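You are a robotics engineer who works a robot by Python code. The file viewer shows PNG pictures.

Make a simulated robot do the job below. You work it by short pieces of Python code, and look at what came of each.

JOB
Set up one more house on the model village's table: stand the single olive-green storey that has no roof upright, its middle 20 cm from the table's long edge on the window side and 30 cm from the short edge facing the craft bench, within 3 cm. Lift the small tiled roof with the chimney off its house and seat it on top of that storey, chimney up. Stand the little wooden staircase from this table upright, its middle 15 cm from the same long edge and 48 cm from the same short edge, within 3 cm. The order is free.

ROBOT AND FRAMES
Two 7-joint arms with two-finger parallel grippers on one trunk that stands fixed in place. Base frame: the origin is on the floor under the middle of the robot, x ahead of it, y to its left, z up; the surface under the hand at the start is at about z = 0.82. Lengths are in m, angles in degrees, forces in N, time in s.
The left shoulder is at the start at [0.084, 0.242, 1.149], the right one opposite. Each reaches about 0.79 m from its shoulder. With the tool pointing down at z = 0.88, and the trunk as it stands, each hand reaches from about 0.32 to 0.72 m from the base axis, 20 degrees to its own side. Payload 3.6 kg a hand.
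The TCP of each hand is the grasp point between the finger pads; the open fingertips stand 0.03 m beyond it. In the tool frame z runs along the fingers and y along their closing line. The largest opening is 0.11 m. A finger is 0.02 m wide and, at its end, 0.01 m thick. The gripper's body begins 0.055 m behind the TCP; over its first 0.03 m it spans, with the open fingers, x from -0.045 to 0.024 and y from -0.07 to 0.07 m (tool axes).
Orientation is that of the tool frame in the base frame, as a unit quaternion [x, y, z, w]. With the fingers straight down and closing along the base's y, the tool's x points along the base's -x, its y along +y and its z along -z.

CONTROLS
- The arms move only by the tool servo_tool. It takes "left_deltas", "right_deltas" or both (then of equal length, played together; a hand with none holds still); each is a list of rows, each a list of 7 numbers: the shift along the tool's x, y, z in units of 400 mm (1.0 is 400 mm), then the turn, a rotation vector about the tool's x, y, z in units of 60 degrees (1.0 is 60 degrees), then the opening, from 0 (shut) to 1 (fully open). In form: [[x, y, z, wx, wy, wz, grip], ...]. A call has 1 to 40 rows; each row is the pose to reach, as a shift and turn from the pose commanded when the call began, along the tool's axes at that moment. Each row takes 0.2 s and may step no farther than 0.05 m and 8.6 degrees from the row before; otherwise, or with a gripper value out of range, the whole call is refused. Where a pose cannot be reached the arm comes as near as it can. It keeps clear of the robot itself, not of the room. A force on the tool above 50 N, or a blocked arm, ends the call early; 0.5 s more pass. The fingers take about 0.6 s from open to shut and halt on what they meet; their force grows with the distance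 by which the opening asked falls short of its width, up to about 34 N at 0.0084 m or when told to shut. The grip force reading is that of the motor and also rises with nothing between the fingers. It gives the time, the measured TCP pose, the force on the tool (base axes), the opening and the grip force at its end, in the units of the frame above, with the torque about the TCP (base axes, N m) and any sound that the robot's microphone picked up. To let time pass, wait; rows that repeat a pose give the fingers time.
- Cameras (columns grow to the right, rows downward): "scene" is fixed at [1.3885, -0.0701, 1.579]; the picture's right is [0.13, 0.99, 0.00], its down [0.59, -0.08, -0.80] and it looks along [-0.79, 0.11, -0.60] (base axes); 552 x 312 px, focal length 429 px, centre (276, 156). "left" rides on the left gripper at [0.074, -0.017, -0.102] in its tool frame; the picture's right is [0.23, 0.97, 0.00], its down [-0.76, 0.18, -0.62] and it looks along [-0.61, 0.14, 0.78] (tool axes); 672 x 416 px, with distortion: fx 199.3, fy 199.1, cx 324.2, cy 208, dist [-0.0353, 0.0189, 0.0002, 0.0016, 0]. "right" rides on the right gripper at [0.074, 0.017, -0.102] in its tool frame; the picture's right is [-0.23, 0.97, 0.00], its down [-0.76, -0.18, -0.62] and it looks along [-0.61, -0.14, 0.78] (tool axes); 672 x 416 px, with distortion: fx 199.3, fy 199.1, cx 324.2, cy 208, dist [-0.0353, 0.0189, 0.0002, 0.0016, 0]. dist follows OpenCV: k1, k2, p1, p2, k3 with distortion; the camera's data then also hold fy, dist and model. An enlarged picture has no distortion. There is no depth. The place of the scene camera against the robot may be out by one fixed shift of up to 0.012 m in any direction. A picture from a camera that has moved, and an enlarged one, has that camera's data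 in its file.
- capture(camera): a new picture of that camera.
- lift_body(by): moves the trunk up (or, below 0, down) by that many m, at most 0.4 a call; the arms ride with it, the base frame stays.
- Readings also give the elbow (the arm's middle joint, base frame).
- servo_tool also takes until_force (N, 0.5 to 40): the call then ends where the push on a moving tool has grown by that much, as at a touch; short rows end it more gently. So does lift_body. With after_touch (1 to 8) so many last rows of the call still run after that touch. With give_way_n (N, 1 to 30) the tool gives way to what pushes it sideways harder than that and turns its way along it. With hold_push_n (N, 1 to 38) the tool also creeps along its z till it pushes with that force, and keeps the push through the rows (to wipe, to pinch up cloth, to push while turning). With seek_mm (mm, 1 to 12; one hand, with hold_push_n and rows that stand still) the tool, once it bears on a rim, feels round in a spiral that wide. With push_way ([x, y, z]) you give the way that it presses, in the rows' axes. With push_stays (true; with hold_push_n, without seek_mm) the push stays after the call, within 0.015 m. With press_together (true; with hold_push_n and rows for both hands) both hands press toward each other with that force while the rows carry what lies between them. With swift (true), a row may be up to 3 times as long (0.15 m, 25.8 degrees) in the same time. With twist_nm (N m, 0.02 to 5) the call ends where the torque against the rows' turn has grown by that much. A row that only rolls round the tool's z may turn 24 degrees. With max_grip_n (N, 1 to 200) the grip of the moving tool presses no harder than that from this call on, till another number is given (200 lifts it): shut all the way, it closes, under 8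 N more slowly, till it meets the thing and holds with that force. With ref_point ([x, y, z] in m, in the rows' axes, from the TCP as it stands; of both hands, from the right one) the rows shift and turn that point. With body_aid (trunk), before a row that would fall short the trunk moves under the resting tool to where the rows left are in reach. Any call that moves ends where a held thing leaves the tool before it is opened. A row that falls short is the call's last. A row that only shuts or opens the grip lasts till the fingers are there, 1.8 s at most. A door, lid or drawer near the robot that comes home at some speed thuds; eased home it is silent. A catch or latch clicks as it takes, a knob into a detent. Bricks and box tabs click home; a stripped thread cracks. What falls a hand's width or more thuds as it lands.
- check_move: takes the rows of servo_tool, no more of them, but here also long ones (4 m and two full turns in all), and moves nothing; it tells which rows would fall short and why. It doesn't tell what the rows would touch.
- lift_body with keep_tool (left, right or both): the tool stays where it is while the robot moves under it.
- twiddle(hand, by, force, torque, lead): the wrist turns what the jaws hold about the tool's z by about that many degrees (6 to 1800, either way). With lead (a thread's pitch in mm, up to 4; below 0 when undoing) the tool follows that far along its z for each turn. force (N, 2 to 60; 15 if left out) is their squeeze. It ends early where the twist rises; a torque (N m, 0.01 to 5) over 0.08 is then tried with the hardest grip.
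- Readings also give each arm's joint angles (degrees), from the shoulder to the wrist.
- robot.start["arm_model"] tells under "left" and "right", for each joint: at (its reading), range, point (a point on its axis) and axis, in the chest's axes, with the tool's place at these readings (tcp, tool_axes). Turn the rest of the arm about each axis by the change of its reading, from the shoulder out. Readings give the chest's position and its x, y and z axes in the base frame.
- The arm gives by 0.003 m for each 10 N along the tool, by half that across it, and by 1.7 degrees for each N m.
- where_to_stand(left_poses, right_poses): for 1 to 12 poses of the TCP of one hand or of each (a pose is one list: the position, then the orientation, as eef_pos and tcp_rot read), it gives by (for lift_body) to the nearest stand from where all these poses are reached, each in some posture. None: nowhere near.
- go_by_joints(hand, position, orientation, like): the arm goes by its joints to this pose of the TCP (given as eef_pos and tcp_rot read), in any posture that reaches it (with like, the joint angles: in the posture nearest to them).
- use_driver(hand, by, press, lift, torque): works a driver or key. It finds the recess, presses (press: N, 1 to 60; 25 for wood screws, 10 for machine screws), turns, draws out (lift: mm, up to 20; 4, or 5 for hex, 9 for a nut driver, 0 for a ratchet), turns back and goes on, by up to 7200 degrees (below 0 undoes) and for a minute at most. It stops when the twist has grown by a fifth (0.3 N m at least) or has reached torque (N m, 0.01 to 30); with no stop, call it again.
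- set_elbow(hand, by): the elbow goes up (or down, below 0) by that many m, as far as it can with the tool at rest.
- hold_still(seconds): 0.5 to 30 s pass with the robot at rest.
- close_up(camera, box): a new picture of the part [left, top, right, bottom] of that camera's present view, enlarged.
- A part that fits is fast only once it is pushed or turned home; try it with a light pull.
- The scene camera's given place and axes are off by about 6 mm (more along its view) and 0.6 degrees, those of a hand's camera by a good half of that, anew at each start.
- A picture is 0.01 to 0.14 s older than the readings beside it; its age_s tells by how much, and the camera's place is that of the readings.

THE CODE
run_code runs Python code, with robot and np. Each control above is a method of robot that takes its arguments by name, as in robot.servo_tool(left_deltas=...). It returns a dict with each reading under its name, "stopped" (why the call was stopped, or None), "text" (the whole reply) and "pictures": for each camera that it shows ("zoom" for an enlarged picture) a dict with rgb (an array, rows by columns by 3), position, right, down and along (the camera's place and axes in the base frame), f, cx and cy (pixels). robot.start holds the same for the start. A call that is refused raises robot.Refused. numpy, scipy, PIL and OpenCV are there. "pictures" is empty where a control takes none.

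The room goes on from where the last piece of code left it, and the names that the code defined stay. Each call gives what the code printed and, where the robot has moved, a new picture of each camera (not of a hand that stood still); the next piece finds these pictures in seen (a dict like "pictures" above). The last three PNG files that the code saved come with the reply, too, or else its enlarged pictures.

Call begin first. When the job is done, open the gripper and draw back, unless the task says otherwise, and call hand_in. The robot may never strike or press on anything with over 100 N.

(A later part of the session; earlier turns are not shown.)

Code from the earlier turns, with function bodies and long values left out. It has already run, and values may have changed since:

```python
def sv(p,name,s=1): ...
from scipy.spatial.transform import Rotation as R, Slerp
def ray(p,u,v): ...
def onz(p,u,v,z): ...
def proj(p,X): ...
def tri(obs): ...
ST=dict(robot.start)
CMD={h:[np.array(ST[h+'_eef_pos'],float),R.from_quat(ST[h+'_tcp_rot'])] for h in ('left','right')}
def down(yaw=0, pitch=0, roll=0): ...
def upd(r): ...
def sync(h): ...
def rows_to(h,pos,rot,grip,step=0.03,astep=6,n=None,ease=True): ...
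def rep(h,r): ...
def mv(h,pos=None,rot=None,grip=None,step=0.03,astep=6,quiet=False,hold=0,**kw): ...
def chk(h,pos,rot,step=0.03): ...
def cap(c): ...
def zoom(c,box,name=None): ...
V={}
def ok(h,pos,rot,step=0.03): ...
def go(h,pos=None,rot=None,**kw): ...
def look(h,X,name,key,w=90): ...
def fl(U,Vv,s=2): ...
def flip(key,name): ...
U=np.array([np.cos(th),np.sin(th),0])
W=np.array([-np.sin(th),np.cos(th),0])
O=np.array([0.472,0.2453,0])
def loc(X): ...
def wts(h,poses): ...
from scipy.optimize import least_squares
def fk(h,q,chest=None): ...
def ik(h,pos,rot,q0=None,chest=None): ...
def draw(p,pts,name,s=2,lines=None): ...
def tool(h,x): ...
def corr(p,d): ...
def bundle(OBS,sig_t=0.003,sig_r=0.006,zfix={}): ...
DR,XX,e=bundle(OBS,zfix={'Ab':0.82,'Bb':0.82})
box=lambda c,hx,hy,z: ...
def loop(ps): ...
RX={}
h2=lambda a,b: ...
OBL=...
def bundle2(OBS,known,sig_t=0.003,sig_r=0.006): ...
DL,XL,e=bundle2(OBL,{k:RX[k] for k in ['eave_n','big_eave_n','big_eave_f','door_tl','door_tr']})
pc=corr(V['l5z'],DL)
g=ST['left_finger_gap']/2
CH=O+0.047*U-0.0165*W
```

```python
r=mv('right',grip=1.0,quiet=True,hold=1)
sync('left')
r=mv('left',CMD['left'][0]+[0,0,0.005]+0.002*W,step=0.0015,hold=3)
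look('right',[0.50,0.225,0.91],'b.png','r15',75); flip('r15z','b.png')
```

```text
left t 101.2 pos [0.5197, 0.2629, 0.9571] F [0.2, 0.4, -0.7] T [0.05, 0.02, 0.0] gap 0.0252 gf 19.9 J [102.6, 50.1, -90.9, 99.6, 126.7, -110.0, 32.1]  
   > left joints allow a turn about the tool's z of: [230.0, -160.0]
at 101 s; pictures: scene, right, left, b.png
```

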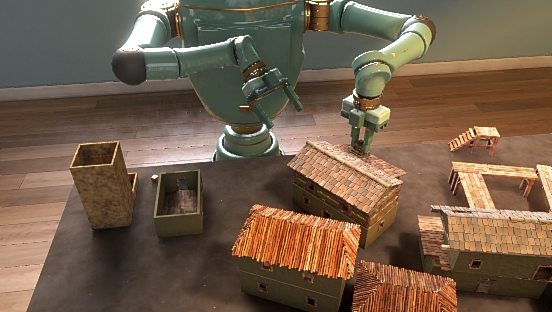

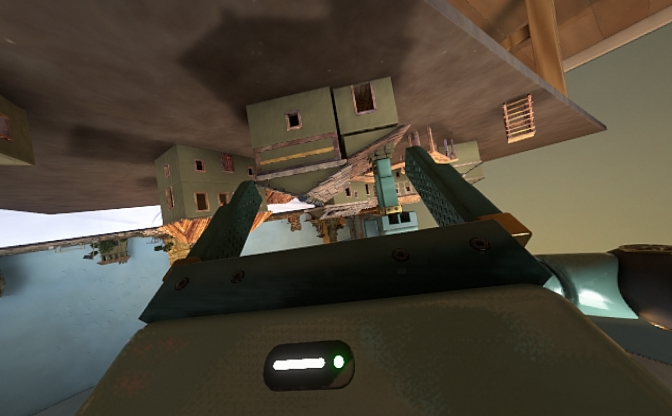

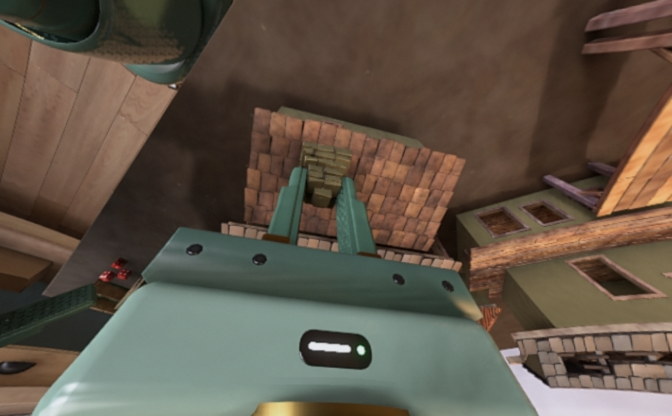

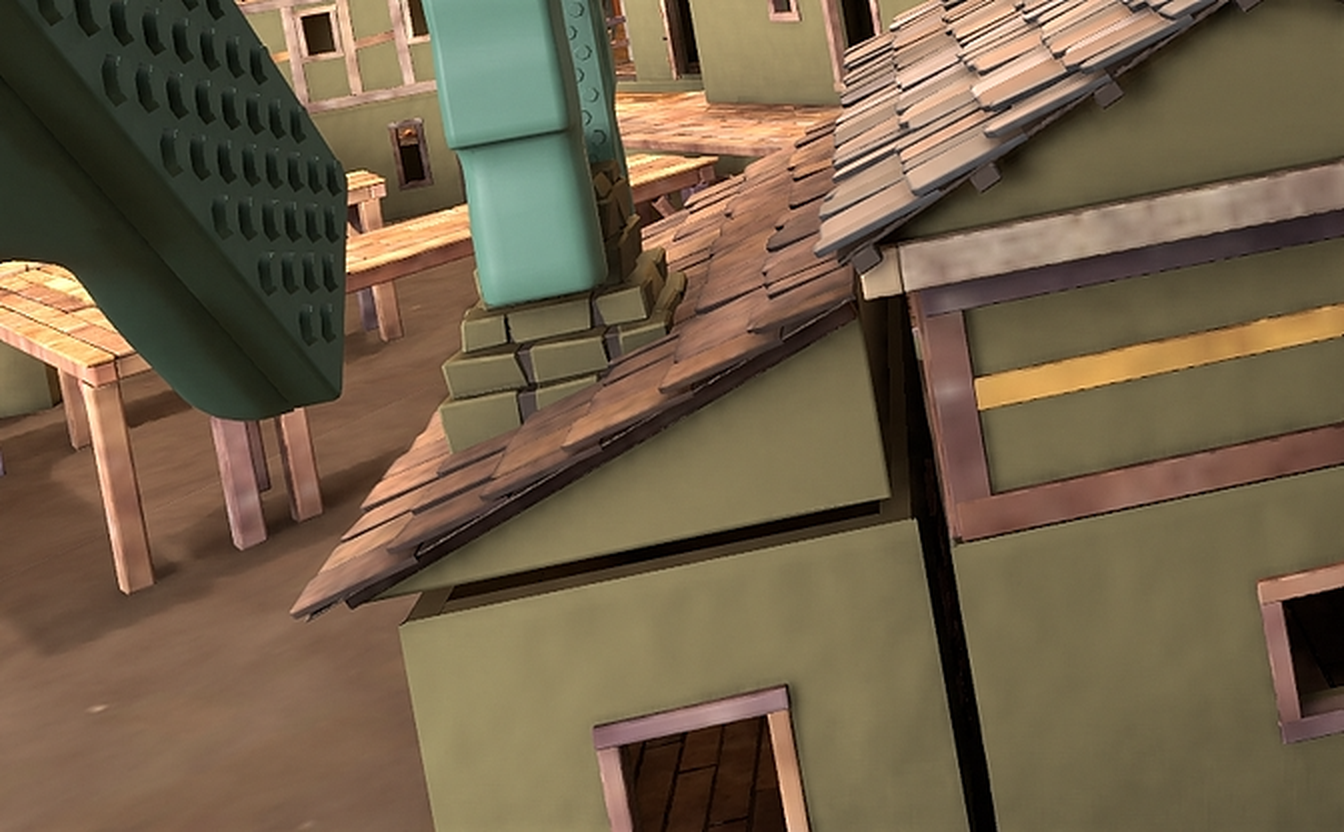

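```python
r=mv('left',CMD['left'][0]+[0,0,0.002]+0.03*W,step=0.004)
r=mv('left',CMD['left'][0]+[0,0,0.09]+0.005*W,step=0.012,hold=2)
look('right',[0.50,0.26,0.98],'b.png','r16',110); flip('r16z','b.png')
```

```text
left t 103.1 pos [0.5011, 0.2869, 0.9581] F [-0.1, -0.4, -0.4] T [0.0, 0.0, -0.02] gap 0.0252 gf 20.2 J [102.7, 55.6, -90.7, 104.1, 127.0, -110.4, 31.3]  
   > left joints allow a turn about the tool's z of: [230.0, -150.0]
left t 105.5 pos [0.4982, 0.291, 1.0486] F [-0.2, -0.1, -0.3] T [-0.07, 0.01, 0.0] gap 0.0252 gf 19.7 J [115.7, 54.8, -91.7, 101.6, 142.9, -122.3, 36.8]  
   > left joints allow a turn about the tool's z of: [240.0, -160.0]
at 106 s; pictures: scene, left, b.png
```

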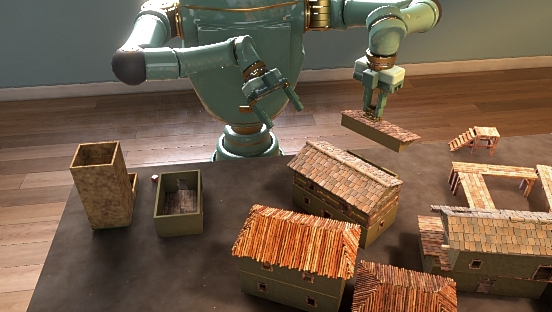

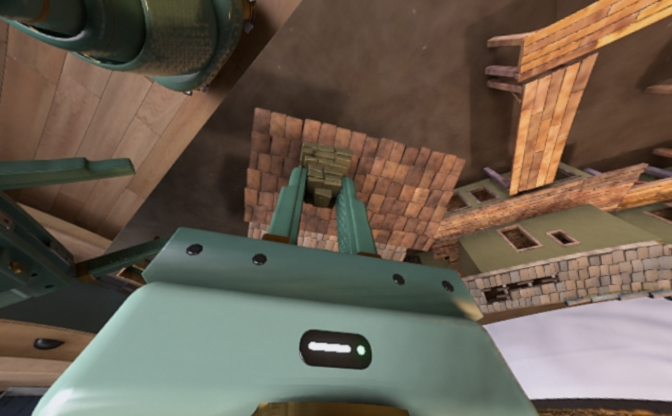

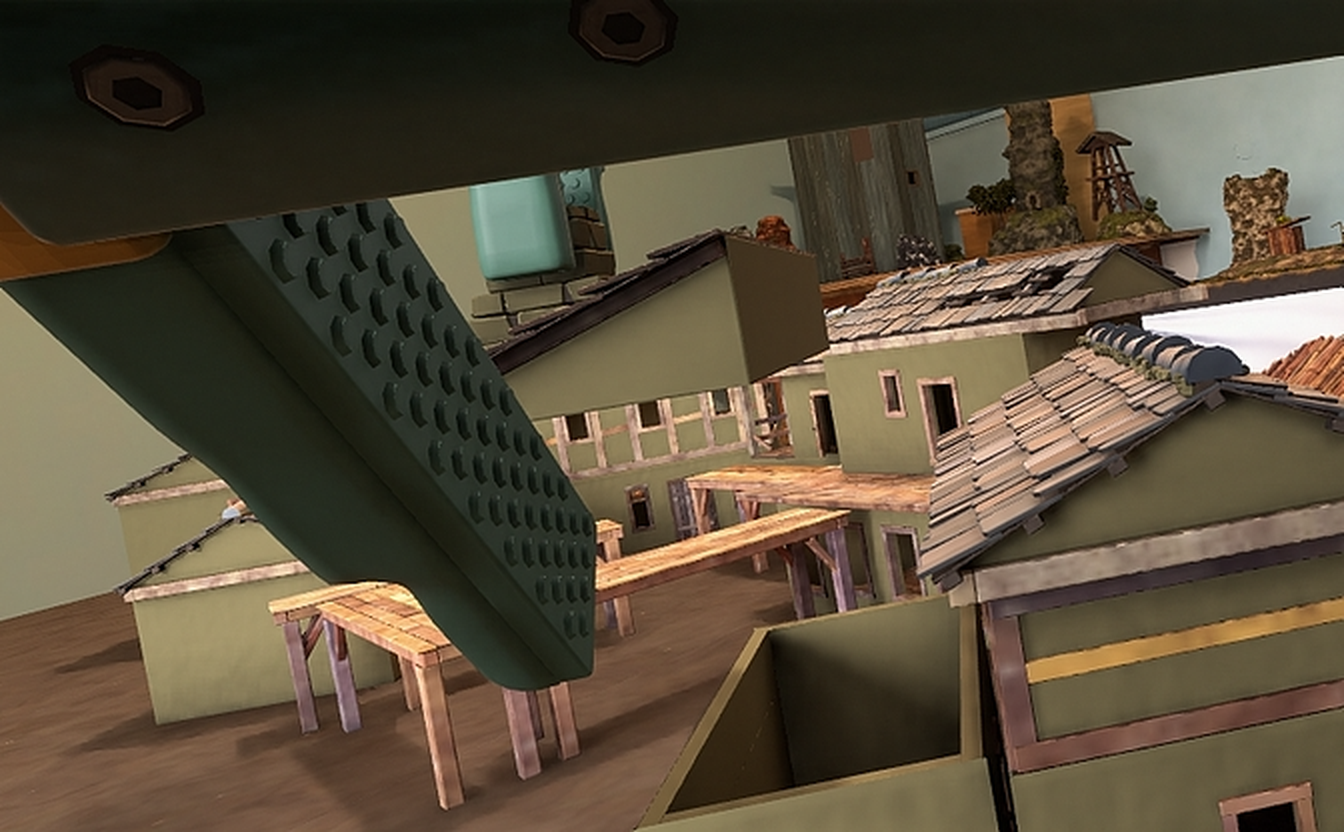

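```python
r=go('right',[0.41,0.0,1.06],down(30,40))
r=go('right',[0.45,-0.20,1.13],down(10,15))
r=go('right',[0.48,-0.32,1.15],down(10,10))
sync('left')
r=go('left',[0.47,0.28,1.09],down(-60),step=0.015,astep=3)
r=go('left',[0.465,0.10,1.08],down(-80),step=0.02,astep=3)
r=go('left',[0.47,-0.03,1.04],down(-90.0),step=0.02,astep=3)
```

```text
right t 106.8 pos [0.4094, -0.0004, 1.0586] F [-0.2, -0.3, 0.3] T [0.0, -0.02, -0.01] gap 0.1102 gf 0.0 J [116.0, 24.0, -88.6, 134.3, 93.9, -96.0, 114.0]  
   > right joints allow a turn about the tool's z of: [50.0, -290.0]
right t 108.8 pos [0.4496, -0.1972, 1.1296] F [0.2, 0.0, -0.1] T [0.01, -0.02, 0.01] gap 0.1102 gf 0.1 J [131.7, 50.2, -92.3, 118.2, 141.2, -111.7, 94.8]  
   > right joints allow a turn about the tool's z of: [100.0, -300.0]
right t 110.2 pos [0.4803, -0.3192, 1.1514] F [0.0, 0.1, -0.9] T [-0.02, -0.02, -0.02] gap 0.1102 gf 0.1 J [133.1, 60.5, -94.3, 103.0, 150.0, -125.7, 78.2]  
   > right joints allow a turn about the tool's z of: [120.0, -270.0]
left t 111.3 pos [0.4683, 0.2795, 1.091] F [-0.9, 0.8, 0.4] T [0.02, 0.04, -0.05] gap 0.0252 gf 19.0 J [122.6, 55.7, -91.9, 106.3, 151.5, -127.4, 37.4]  
   > left joints allow a turn about the tool's z of: [230.0, -170.0]
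left t 113.9 pos [0.466, 0.1, 1.0803] F [0.8, -0.1, -0.5] T [-0.01, 0.01, 0.0] gap 0.0252 gf 20.1 J [118.2, 28.5, -87.4, 101.9, 148.3, -120.7, 36.2]  
   > left joints allow a turn about the tool's z of: [240.0, -180.0]
left t 115.8 pos [0.4694, -0.0311, 1.0408] F [0.1, 0.1, -0.8] T [0.01, 0.03, 0.03] gap 0.0252 gf 20.0 J [111.4, 6.3, -85.8, 86.5, 139.8, -118.3, 31.2]  
   > left joints allow a turn about the tool's z of: [230.0, -180.0]
at 116 s; pictures: scene, right, left
```

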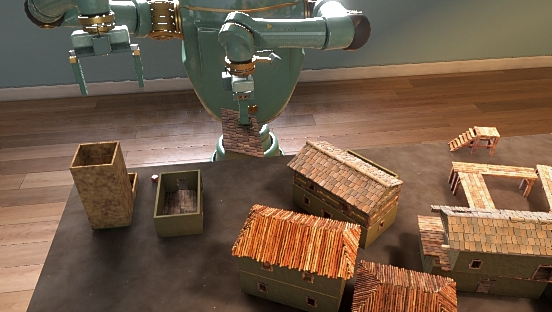

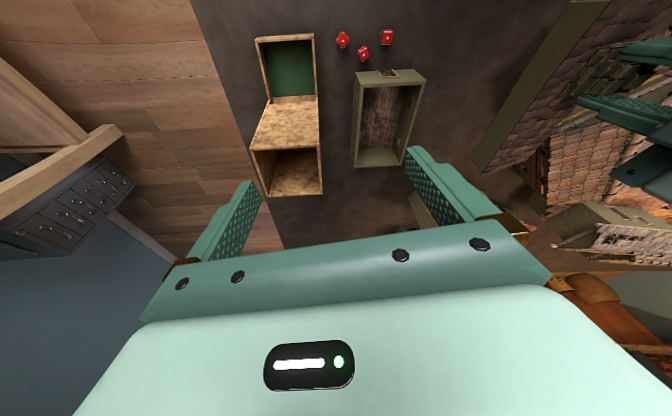

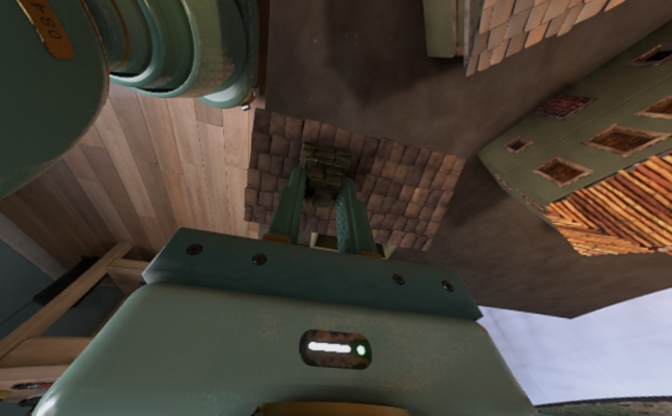

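```python
r=go('left',[0.47,-0.03,0.90],down(-90.0),step=0.015)
sync('left')
r=mv('left',[0.47,-0.03,0.881],down(-90.0),step=0.0015,until_force=2.5)
```

```text
left t 118.2 pos [0.4687, -0.0303, 0.8995] F [0.0, 0.7, -0.9] T [0.02, 0.01, -0.02] gap 0.0252 gf 20.1 J [93.5, 6.8, -89.6, 88.7, 117.3, -108.7, 27.0]  
   > left joints allow a turn about the tool's z of: [220.0, -190.0]
  !! off by 0.0041 0.4
left t 121.4 pos [0.4711, -0.03, 0.885] F [0.0, 0.2, 1.1] T [0.05, 0.04, 0.04] gap 0.0252 gf 19.8 J [91.6, 6.8, -89.9, 87.8, 115.0, -107.7, 25.2] STOP: stopped in row 13 (left hand): the force on the tool changed by as much as was asked; the commanded pose now lies on the row's line, as far along as the tool got
   > left joints allow a turn about the tool's z of: [220.0, -190.0]
   > stopped in row 13 (left hand): the force on the tool changed by as much as was asked; the commanded pose now lies on the row's line, as far along as the tool got
at 121 s; pictures: scene, left
```

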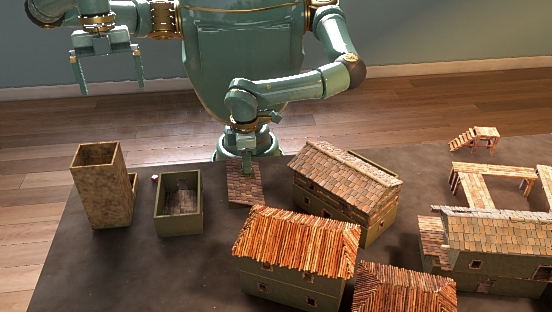

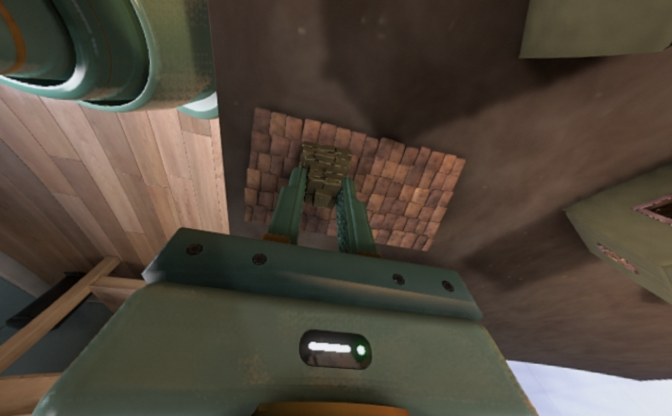

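```python
r=mv('left',grip=0.35,hold=2)
r=mv('left',grip=0.5,hold=1)
r=go('left',CMD['left'][0]+[0,0,0.17],step=0.02)
r=go('left',[0.46,0.20,1.10],down(-50,5))
r=go('left',[0.45,0.42,1.10],down(-20,10))
r=go('right',[0.47,-0.15,1.10],down(50,10))
r=go('right',[0.49,-0.06,1.02],down(90,10))
look('right',[0.50,-0.05,0.84],'a.png','r17',120); sv(V['r17z'],'a.png',2)
```

```text
left t 122.3 pos [0.4704, -0.0292, 0.8836] F [-0.5, 0.4, -0.3] T [0.0, 0.01, -0.03] gap 0.0384 gf 0.1 J [91.6, 6.8, -89.9, 87.9, 115.1, -107.7, 25.3]  
   > left joints allow a turn about the tool's z of: [220.0, -190.0]
left t 123.5 pos [0.4709, -0.0294, 0.8841] F [-0.7, -0.4, 0.5] T [0.02, -0.03, 0.01] gap 0.0553 gf 0.1 J [91.7, 6.7, -89.9, 87.7, 115.2, -107.7, 25.2]  
   > left joints allow a turn about the tool's z of: [220.0, -190.0]
left t 125.8 pos [0.4706, -0.0305, 1.0554] F [0.1, -0.4, -0.2] T [-0.02, 0.0, 0.02] gap 0.0553 gf 0.1 J [114.0, 6.2, -86.4, 85.2, 142.5, -118.4, 29.8]  
   > left joints allow a turn about the tool's z of: [230.0, -170.0]
left t 127.9 pos [0.4573, 0.2002, 1.0991] F [0.5, 0.5, 0.4] T [0.01, 0.01, -0.04] gap 0.0553 gf 0.1 J [125.2, 48.2, -91.8, 110.8, 148.2, -115.7, 52.9]  
   > left joints allow a turn about the tool's z of: [250.0, -160.0]
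left t 130.0 pos [0.4478, 0.4188, 1.0985] F [0.7, 0.0, 0.5] T [0.0, 0.02, -0.03] gap 0.0553 gf 0.0 J [128.4, 78.4, -93.6, 106.5, 144.9, -125.5, 54.3]  
   > left joints allow a turn about the tool's z of: [250.0, -120.0]
right t 131.9 pos [0.4722, -0.1497, 1.1005] F [-0.4, -0.2, -0.1] T [0.02, 0.0, -0.03] gap 0.1102 gf 0.1 J [119.1, 41.8, -84.7, 108.8, 142.5, -113.0, 56.1]  
   > right joints allow a turn about the tool's z of: [160.0, -260.0]
right t 133.8 pos [0.4896, -0.0589, 1.0186] F [1.1, 0.5, 0.4] T [0.01, 0.01, 0.02] gap 0.1102 gf 0.1 J [100.5, 25.7, -77.2, 98.8, 132.1, -113.8, 20.7]  
   > right joints allow a turn about the tool's z of: [200.0, -220.0]
at 134 s; pictures: scene, right, left, a.png
```

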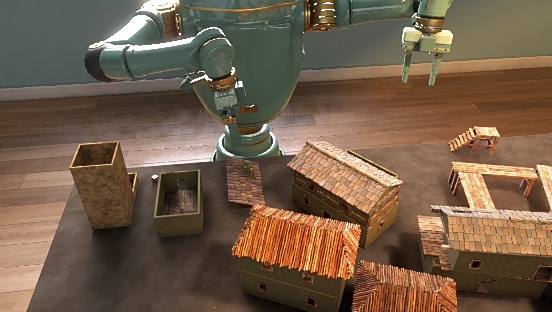

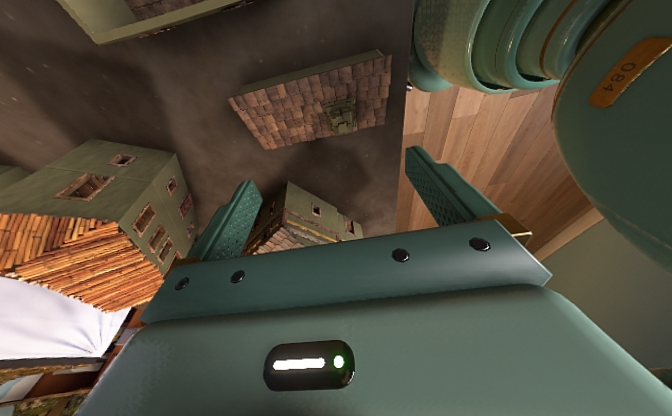

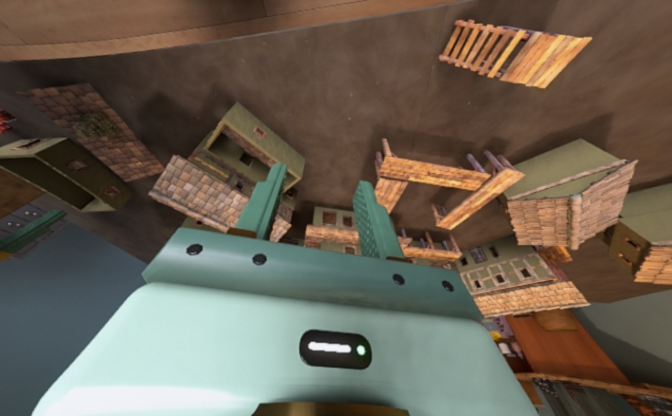

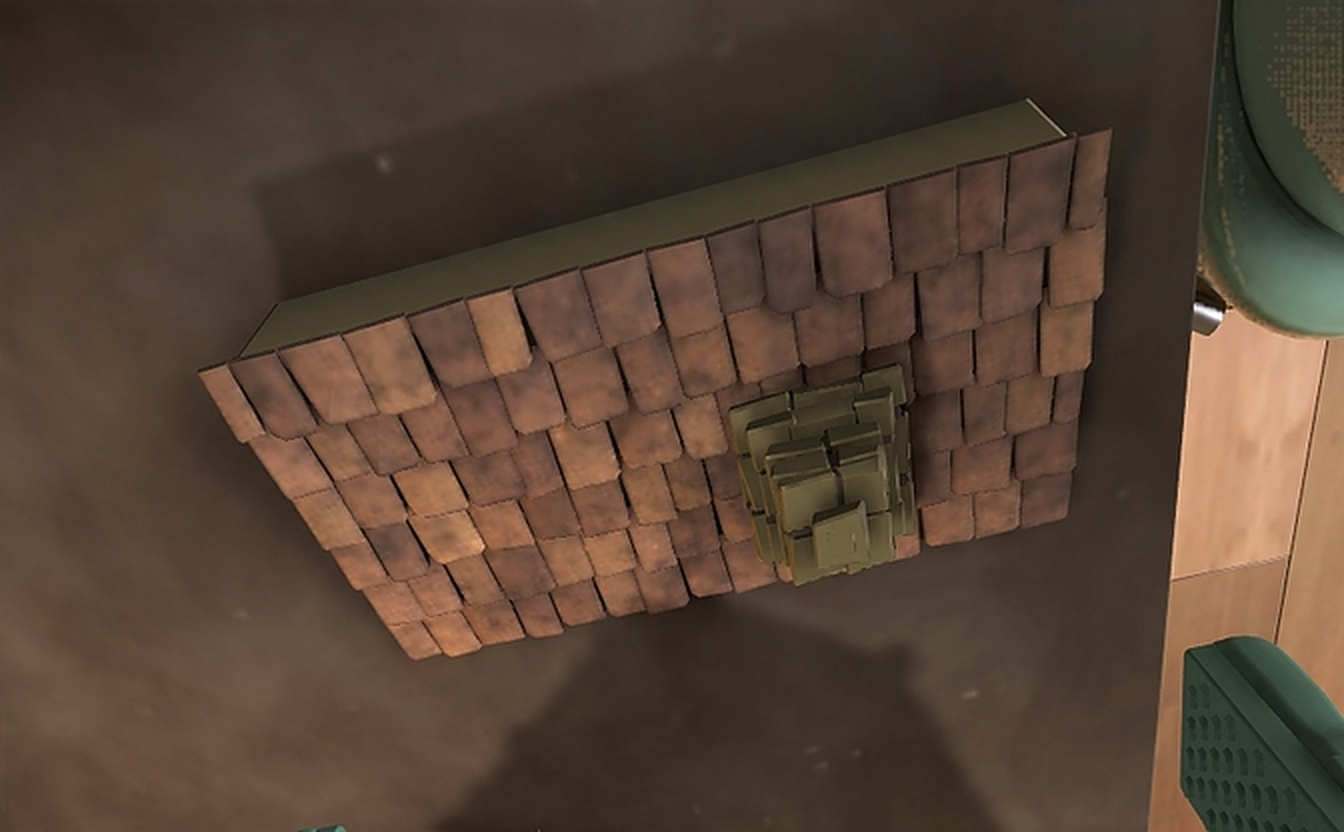

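```python
pc=corr(V['r17z'],DR)
Bf=onz(pc,*h2(277,304),0.82); Bn=onz(pc,*h2(1028,99),0.82); print(Bn,Bf,np.linalg.norm(Bf-Bn),np.degrees(np.arctan2(*(Bf-Bn)[1::-1])))
for uv,z in [((199,371),0.856),((1111,130),0.856),((413,659),0.825),((1067,517),0.825),((840,540),0.880),((781,489),0.873),((880,464),0.873),((795,586),0.873),((893,559),0.873)]:
    print(uv,onz(pc,*h2(*uv),z))
r=go('right',[0.471,-0.03,0.96],down(90,0),grip=0.5,step=0.015)
look('right',[0.50,-0.04,0.84],'a.png','r18',150); sv(V['r18z'],'a.png',2)
```

```text
[ 0.4176 -0.0862  0.82  ] [ 0.5886 -0.0865  0.82  ] 0.17095316623617535 -0.11514771110443486
(199, 371) [ 0.5967 -0.0866  0.856 ]
(1111, 130) [ 0.4099 -0.0858  0.856 ]
(413, 659) [0.596  0.0037 0.825 ]
(1067, 517) [0.4101 0.0046 0.825 ]
(840, 540) [ 0.4713 -0.0314  0.88  ]
(781, 489) [ 0.4818 -0.0419  0.873 ]
(880, 464) [ 0.4604 -0.0423  0.873 ]
(795, 586) [ 0.4828 -0.0193  0.873 ]
(893, 559) [ 0.46   -0.0206  0.873 ]
right t 135.4 pos [0.4704, -0.0282, 0.9605] F [-1.2, -1.2, -0.1] T [-0.03, -0.01, -0.01] gap 0.0549 gf 0.3 J [99.5, 17.6, -86.0, 98.2, 126.7, -114.4, 28.1]  
   > right joints allow a turn about the tool's z of: [190.0, -230.0]
at 135 s; pictures: scene, right, a.png
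```

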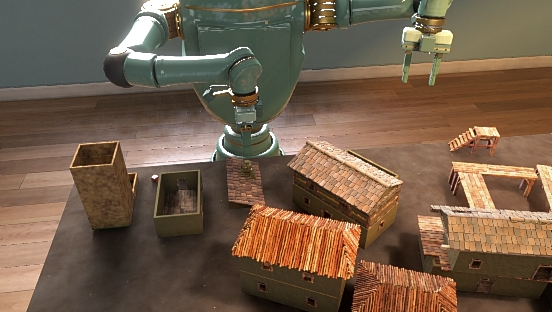

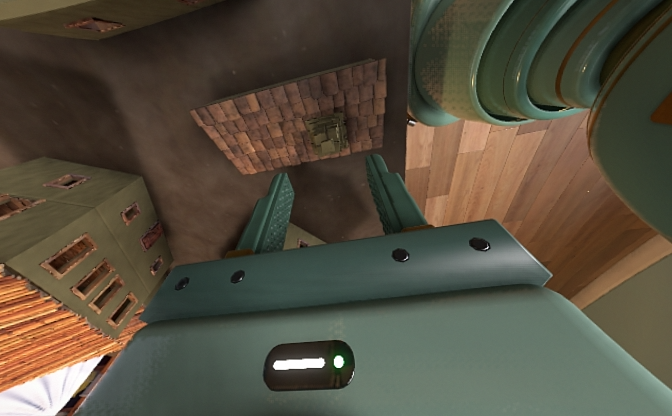

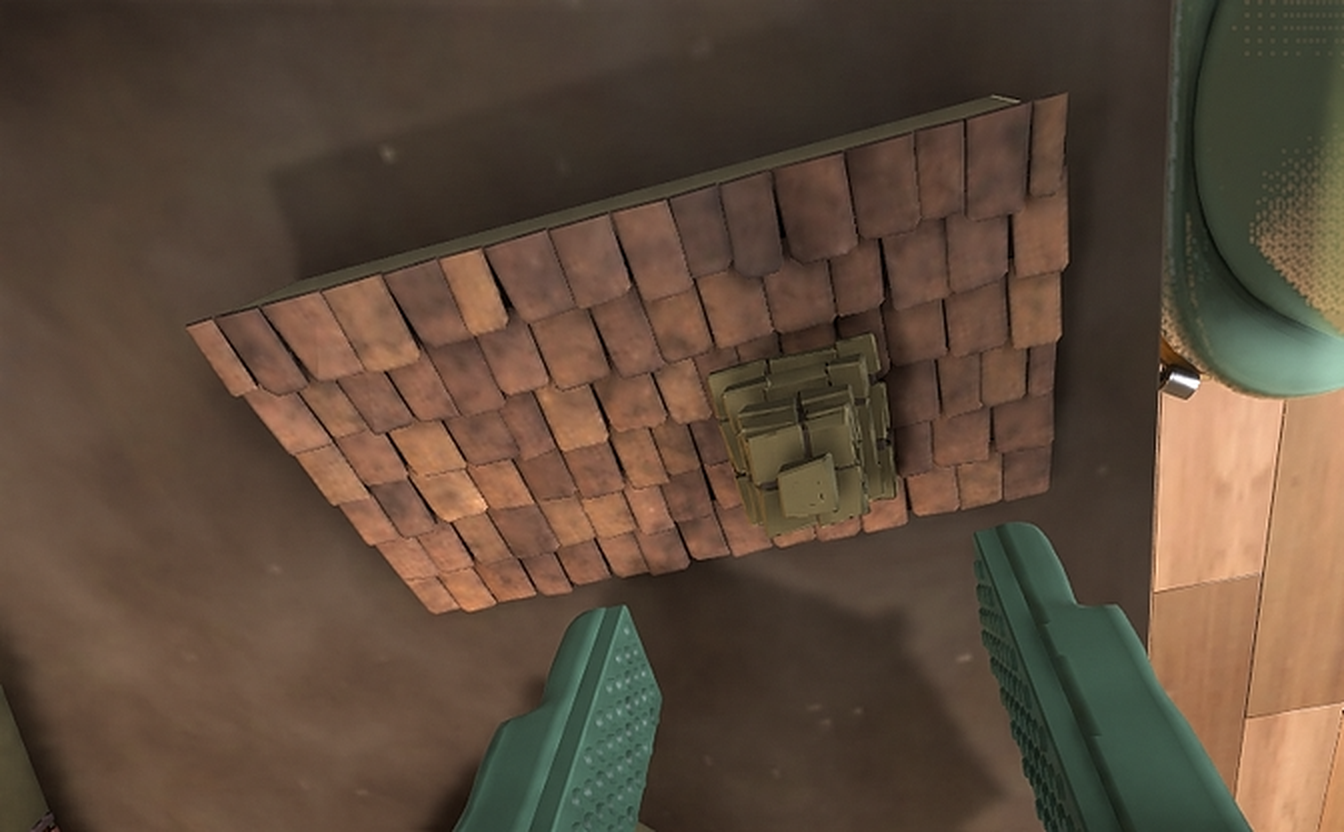

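```python
pc=corr(V['r18z'],DR)
print(onz(pc,*h2(808,488),0.880),onz(pc,*h2(187,327),0.856),onz(pc,*h2(1067,94),0.856))
CH2=np.array([0.4712,-0.032,0.8855])
sync('right')
r=go('right',CH2+[0,0,0.025],down(90,0),step=0.012,hold=3)
sync('right')
r=mv('right',CH2,down(90,0),step=0.005,until_force=3)
look('right',CH2-[0,0,0.02],'a.png','r19',150)
```

```text
[ 0.472  -0.0307  0.88  ] [ 0.5984 -0.0853  0.856 ] [ 0.4109 -0.0851  0.856 ]
right t 137.1 pos [0.4725, -0.0323, 0.9103] F [-0.4, -0.6, 0.0] T [0.0, -0.01, -0.01] gap 0.0549 gf 0.1 J [93.2, 18.1, -87.4, 97.9, 118.7, -111.1, 25.8]  
   > right joints allow a turn about the tool's z of: [190.0, -220.0]
right t 138.6 pos [0.4698, -0.0326, 0.8854] F [-1.6, -0.1, 0.1] T [-0.01, 0.0, 0.02] gap 0.0549 gf 0.1 J [89.9, 17.9, -87.4, 97.8, 114.9, -110.2, 25.3]  
   > right joints allow a turn about the tool's z of: [190.0, -220.0]
at 139 s; pictures: scene, right, a.png
```

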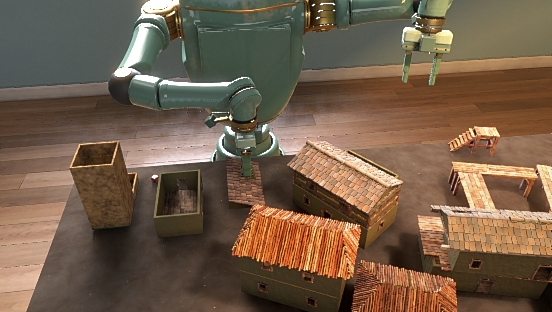

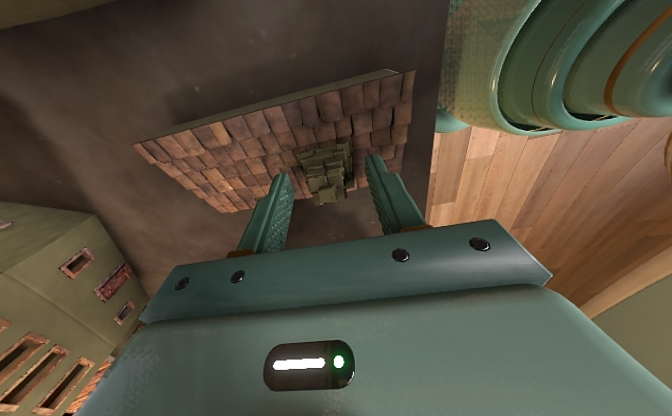

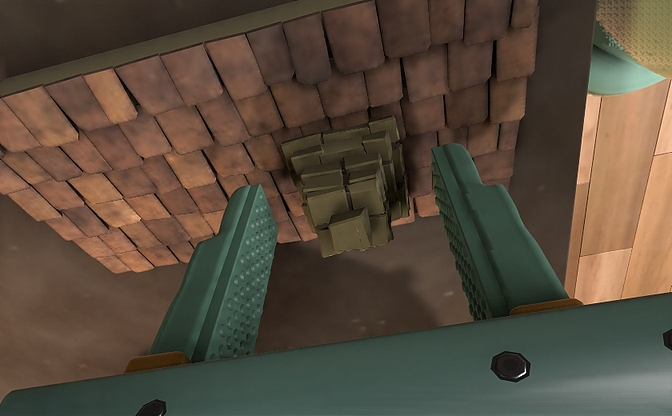

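```python
r=mv('right',CMD['right'][0]+[0.0012,0,0],hold=2)
r=mv('right',grip=0.0,hold=4,max_grip_n=20)
V['r20']=cap('right'); G0=np.array(ST['right_eef_pos']); Q0=R.from_quat(ST['right_tcp_rot'])
V['r20z']=zoom('right',[115,50,435,248],'a.png')
r=mv('right',CMD['right'][0]+[0,0,0.012],step=0.003,hold=3)
V['r21z']=zoom('right',[115,50,435,248],'b.png')
```

```text
right t 139.4 pos [0.4729, -0.0326, 0.8857] F [-0.2, -0.3, -0.4] T [0.04, -0.01, 0.01] gap 0.0549 gf 0.1 J [89.9, 17.9, -87.3, 97.4, 114.9, -110.2, 25.0]  
   > right joints allow a turn about the tool's z of: [190.0, -220.0]
right t 141.8 pos [0.4729, -0.0325, 0.8855] F [-1.0, -0.9, 1.3] T [-0.02, -0.06, 0.01] gap 0.0252 gf 18.9 J [89.9, 17.9, -87.4, 97.3, 115.0, -110.2, 24.9]  
   > right joints allow a turn about the tool's z of: [190.0, -220.0]
right t 143.5 pos [0.4719, -0.0332, 0.8989] F [0.0, -0.4, -0.7] T [0.04, 0.02, 0.0] gap 0.0252 gf 19.1 J [91.7, 18.2, -87.3, 97.9, 117.2, -110.9, 25.7]  
   > right joints allow a turn about the tool's z of: [190.0, -220.0]
at 144 s; pictures: scene, right, a.png, b.png
```

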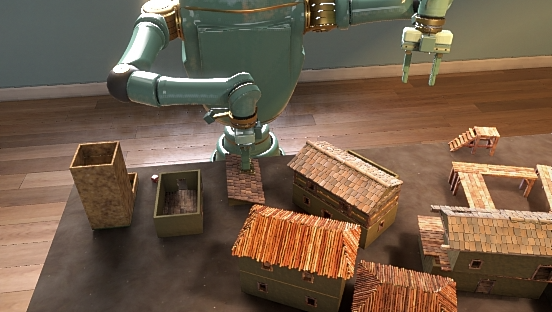

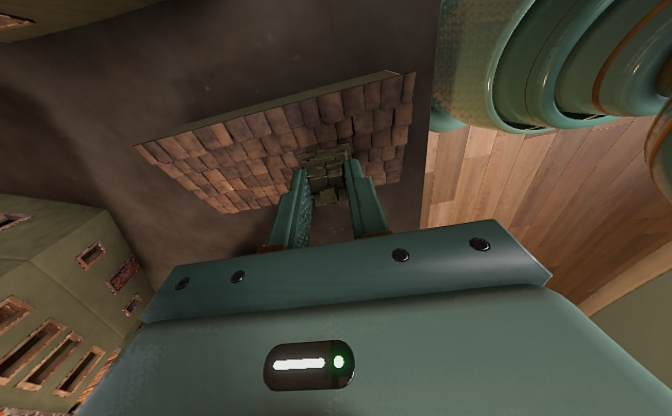

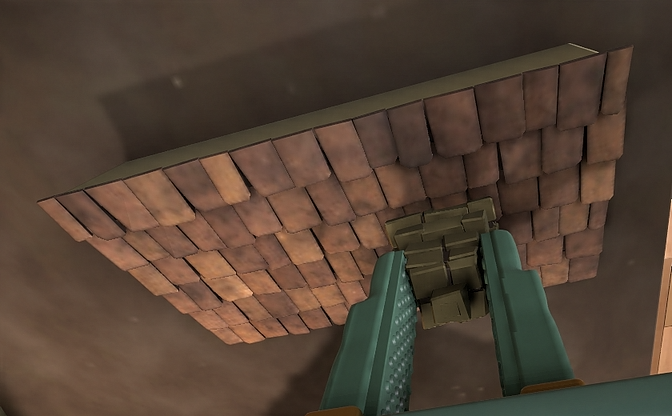

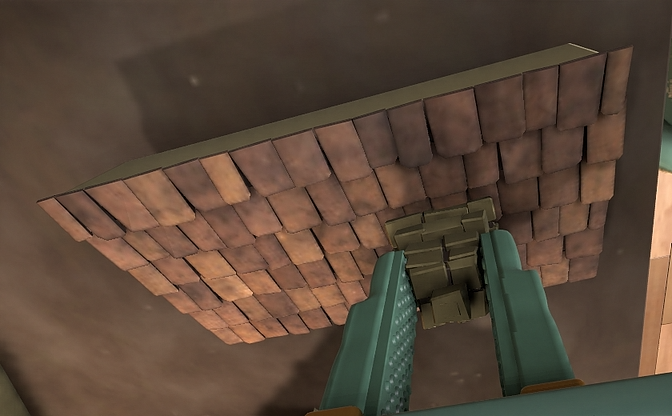

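```python
pc=corr(V['r20z'],DR)
Bn=onz(pc,570,43,0.82); Bf=onz(pc,128,161,0.82); print(Bn,Bf,np.linalg.norm(Bf-Bn),np.degrees(np.arctan2(*(Bf-Bn)[1::-1])), onz(pc,633,46,0.856),onz(pc,37,201,0.856),G0,Q0.as_quat())
pc=corr(V['r12z'],DR)
SC=[onz(pc,*h2(*uv),0.886) for uv in [(376,140),(585,716),(901,654),(828,11)]]; print(SC,np.mean(SC,0))
mid=(Bn+Bf)/2
TG=G0+np.array([np.mean(SC,0)[0]-mid[0],-0.253-mid[1],0.066]); print(TG)
r=go('right',[0.475,-0.033,0.985],down(90,0),step=0.015)
r=go('right',TG+[0,0,0.03],down(90,0),step=0.015,hold=2)
```

```text
[ 0.4191 -0.0857  0.82  ] [ 0.5899 -0.0859  0.82  ] 0.1708330662460289 -0.06744425125273255 [ 0.4113 -0.0857  0.856 ] [ 0.5997 -0.0859  0.856 ] [ 0.4729 -0.0325  0.8855] [-0.7061  0.7081  0.      0.    ]
[array([ 0.4978, -0.2563,  0.886 ]), array([ 0.6625, -0.2569,  0.886 ]), array([ 0.6617, -0.1529,  0.886 ]), array([ 0.4978, -0.1514,  0.886 ])] [ 0.5799 -0.2044  0.886 ]
[ 0.5483 -0.1997  0.9515]
right t 145.1 pos [0.4735, -0.0344, 0.9862] F [-0.1, 0.0, -0.7] T [0.0, 0.04, 0.01] gap 0.0252 gf 19.2 J [103.8, 18.1, -86.2, 97.6, 131.8, -115.6, 28.4]  
   > right joints allow a turn about the tool's z of: [190.0, -230.0]
right t 148.3 pos [0.5469, -0.2008, 0.9829] F [0.8, -0.4, 0.3] T [0.05, 0.01, -0.01] gap 0.0252 gf 19.4 J [99.2, 38.1, -80.6, 91.3, 130.7, -121.8, 5.2]  
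   > right joints allow a turn about the tool's z of: [200.0, -200.0]
at 148 s; pictures: scene, right
```

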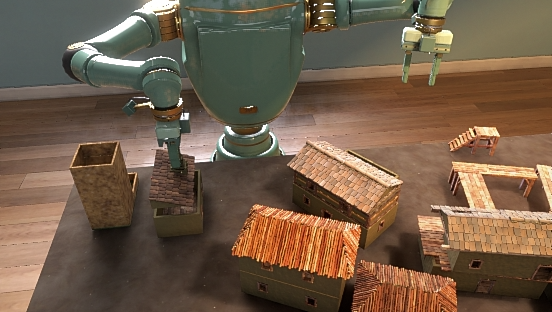

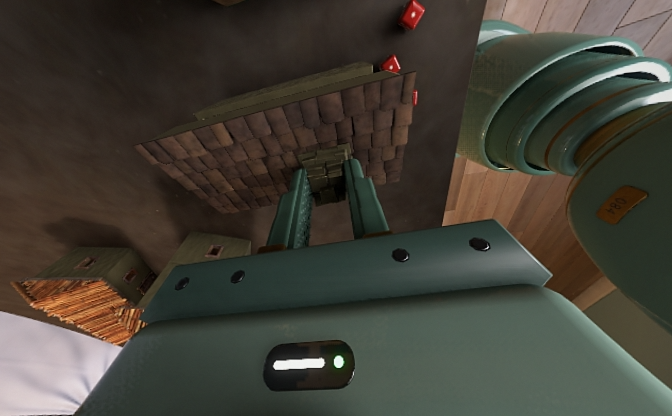

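```python
sync('right')
r=go('right',TG+[0,0,0.006],down(90,0),step=0.005,hold=3)
V['r22z']=zoom('right',[115,50,435,248],'a.png')
V['r22a']=zoom('right',[330,40,440,108],'b.png')
V['r22b']=zoom('right',[125,90,235,158],'c.png')
print(ST['right_tcp_rot'])
```

```text
right t 150.1 pos [0.5496, -0.1985, 0.9573] F [1.1, 0.0, -0.9] T [0.03, 0.01, 0.0] gap 0.0252 gf 19.4 J [95.8, 37.7, -80.1, 91.0, 126.6, -119.4, 3.1]  
   > right joints allow a turn about the tool's z of: [200.0, -200.0]
[0.709, -0.705, -0.001, 0.001]
at 150 s; pictures: scene, right, a.png, b.png, c.png
```

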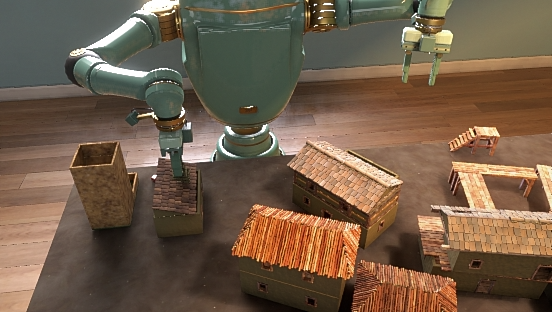

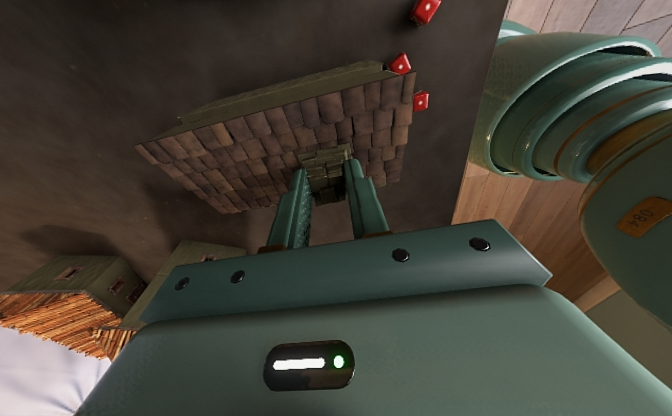

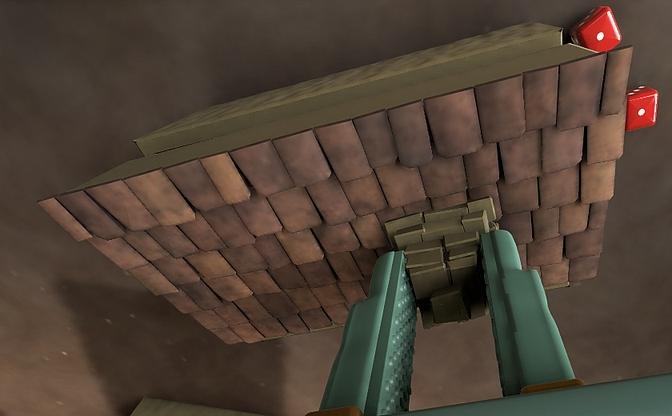

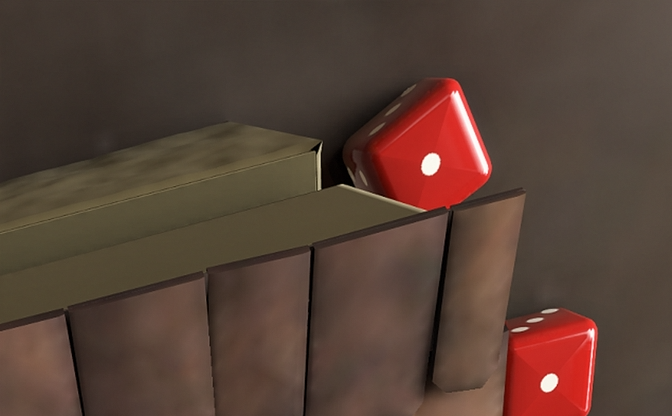

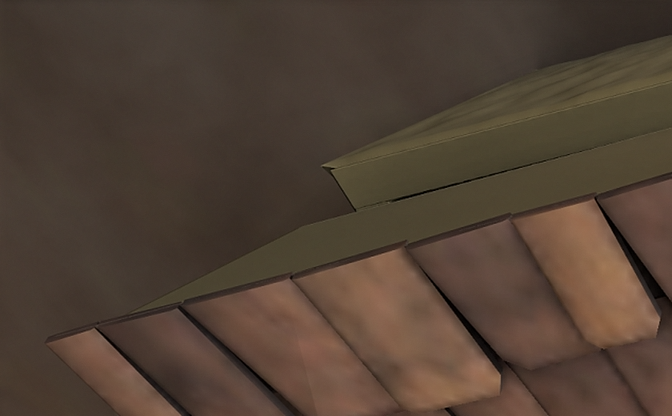

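```python
zb=ST['right_eef_pos'][2]-(G0[2]-0.82)
a,b=corr(V['r22a'],DR),corr(V['r22b'],DR)
sn=onz(a,322,141,0.886); sf=onz(b,322,166,0.886); rn=onz(a,341,184,zb); rf=onz(b,302,226,zb)
print(zb,sn,sf,rn,rf); print('d mid',(rn+rf)/2-(sn+sf)/2,'ang',np.degrees(np.arctan2(*(sf-sn)[1::-1])),np.degrees(np.arctan2(*(rf-rn)[1::-1])))
```

```text
0.8918 [ 0.4965 -0.2575  0.886 ] [ 0.6636 -0.2581  0.886 ] [ 0.4958 -0.2534  0.8918] [ 0.6672 -0.2525  0.8918]
d mid [0.0014 0.0048 0.0058] ang -0.2029316291353163 0.3249506053688668
at 150 s; pictures: none, as the robot has not moved
```

```python
rot=R.from_euler('z',-0.4,degrees=True)*CMD['right'][1]
r=mv('right',CMD['right'][0]+[-0.001,-0.001,-0.002],rot,step=0.002,hold=2)
r=mv('right',CMD['right'][0]+[0,0,-0.008],step=0.001,until_force=2.5)
V['r23a']=zoom('right',[330,40,440,108],'b.png')
V['r23b']=zoom('right',[125,90,235,158],'c.png')
V['s23']=zoom('scene',[130,150,230,245],'a.png')
```

```text
right t 151.2 pos [0.5503, -0.2015, 0.9544] F [0.7, 0.0, 0.1] T [0.01, 0.02, -0.03] gap 0.0252 gf 19.8 J [95.5, 37.9, -80.2, 91.2, 126.2, -119.1, 3.3]  
   > right joints allow a turn about the tool's z of: [200.0, -200.0]
  !! off by 0.0054 0.3
right t 152.8 pos [0.5492, -0.2002, 0.9525] F [-1.0, 1.1, -0.7] T [0.04, 0.0, -0.01] gap 0.0252 gf 19.8 J [95.1, 37.9, -80.1, 91.2, 125.7, -118.8, 3.1] STOP: stopped in row 6 (right hand): the force on the tool changed by as much as was asked; the commanded pose now lies on the row's line, as far along as the tool got
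   > right joints allow a turn about the tool's z of: [200.0, -200.0]
   > stopped in row 6 (right hand): the force on the tool changed by as much as was asked; the commanded pose now lies on the row's line, as far along as the tool got
at 153 s; pictures: scene, right, b.png, c.png, a.png
```

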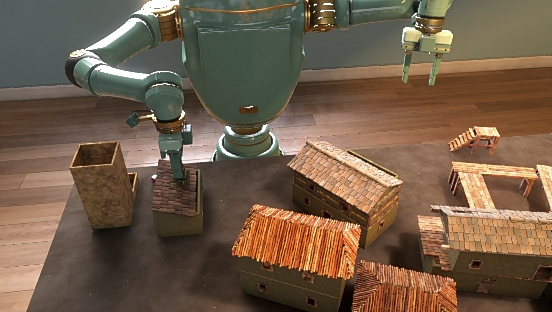

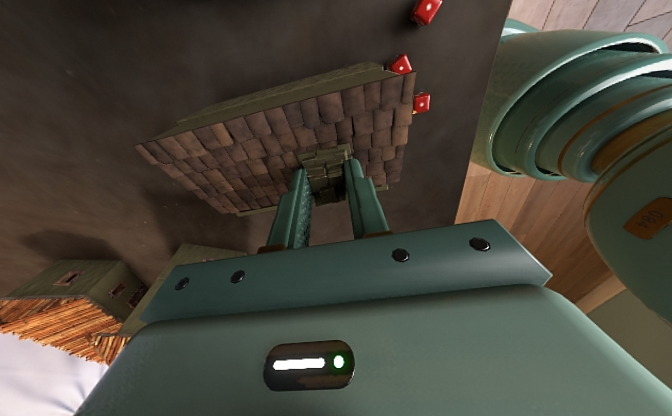

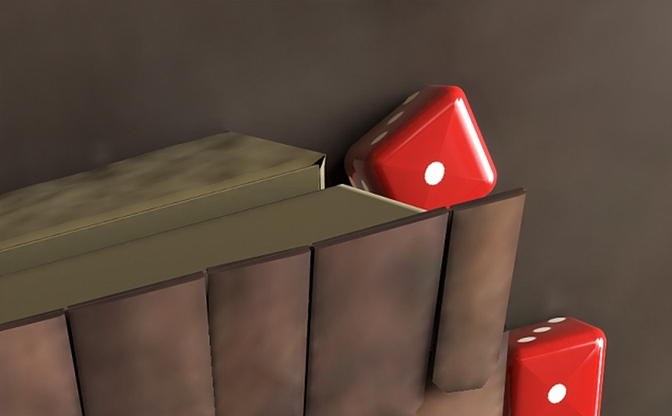

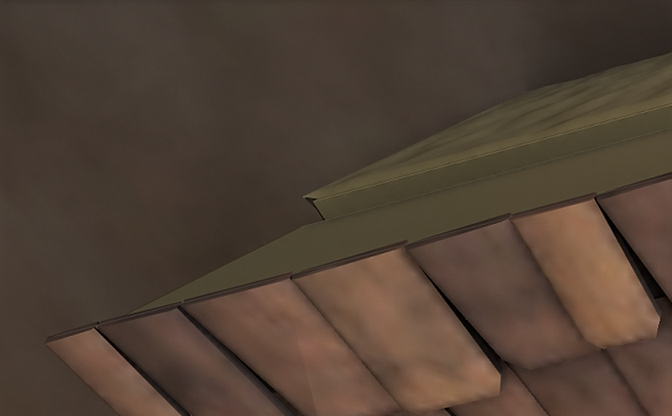

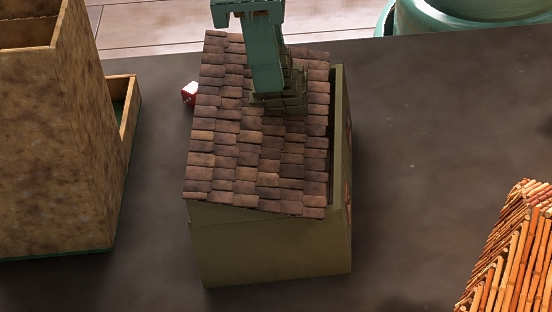

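```python
r=mv('right',CMD['right'][0]+[0,0,-0.0008],step=0.0004,hold=3)
r=mv('right',grip=0.32,hold=2)
r=mv('right',grip=0.5,hold=1)
V['r24z']=zoom('right',[115,50,435,248],'a.png')
r=go('right',CMD['right'][0]+[0,0,0.09],step=0.015)
V['r25']=cap('right')
V['s25']=zoom('scene',[130,150,230,245],'b.png')
```

```text
right t 154.1 pos [0.5488, -0.1999, 0.9521] F [0.9, 0.0, 0.2] T [0.0, -0.12, -0.03] gap 0.0252 gf 19.7 J [95.0, 38.0, -80.1, 91.5, 125.5, -118.6, 3.2]  
   > right joints allow a turn about the tool's z of: [200.0, -200.0]
right t 155.1 pos [0.549, -0.1998, 0.9519] F [-0.2, -0.4, 1.2] T [0.02, -0.02, -0.02] gap 0.0356 gf 0.0 J [95.1, 37.9, -80.1, 91.4, 125.5, -118.6, 3.2]  
   > right joints allow a turn about the tool's z of: [200.0, -200.0]
right t 155.9 pos [0.5486, -0.1995, 0.9524] F [-0.3, 0.3, 0.5] T [0.02, -0.02, -0.02] gap 0.055 gf 0.1 J [95.1, 37.9, -80.2, 91.5, 125.6, -118.7, 3.4]  
   > right joints allow a turn about the tool's z of: [200.0, -200.0]
right t 157.7 pos [0.5481, -0.1989, 1.0435] F [-1.4, 0.7, 0.2] T [0.02, 0.02, 0.02] gap 0.055 gf 0.1 J [108.1, 36.9, -82.7, 88.7, 140.5, -126.9, 7.9]  
   > right joints allow a turn about the tool's z of: [200.0, -200.0]
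at 158 s; pictures: scene, right, a.png, b.png
```

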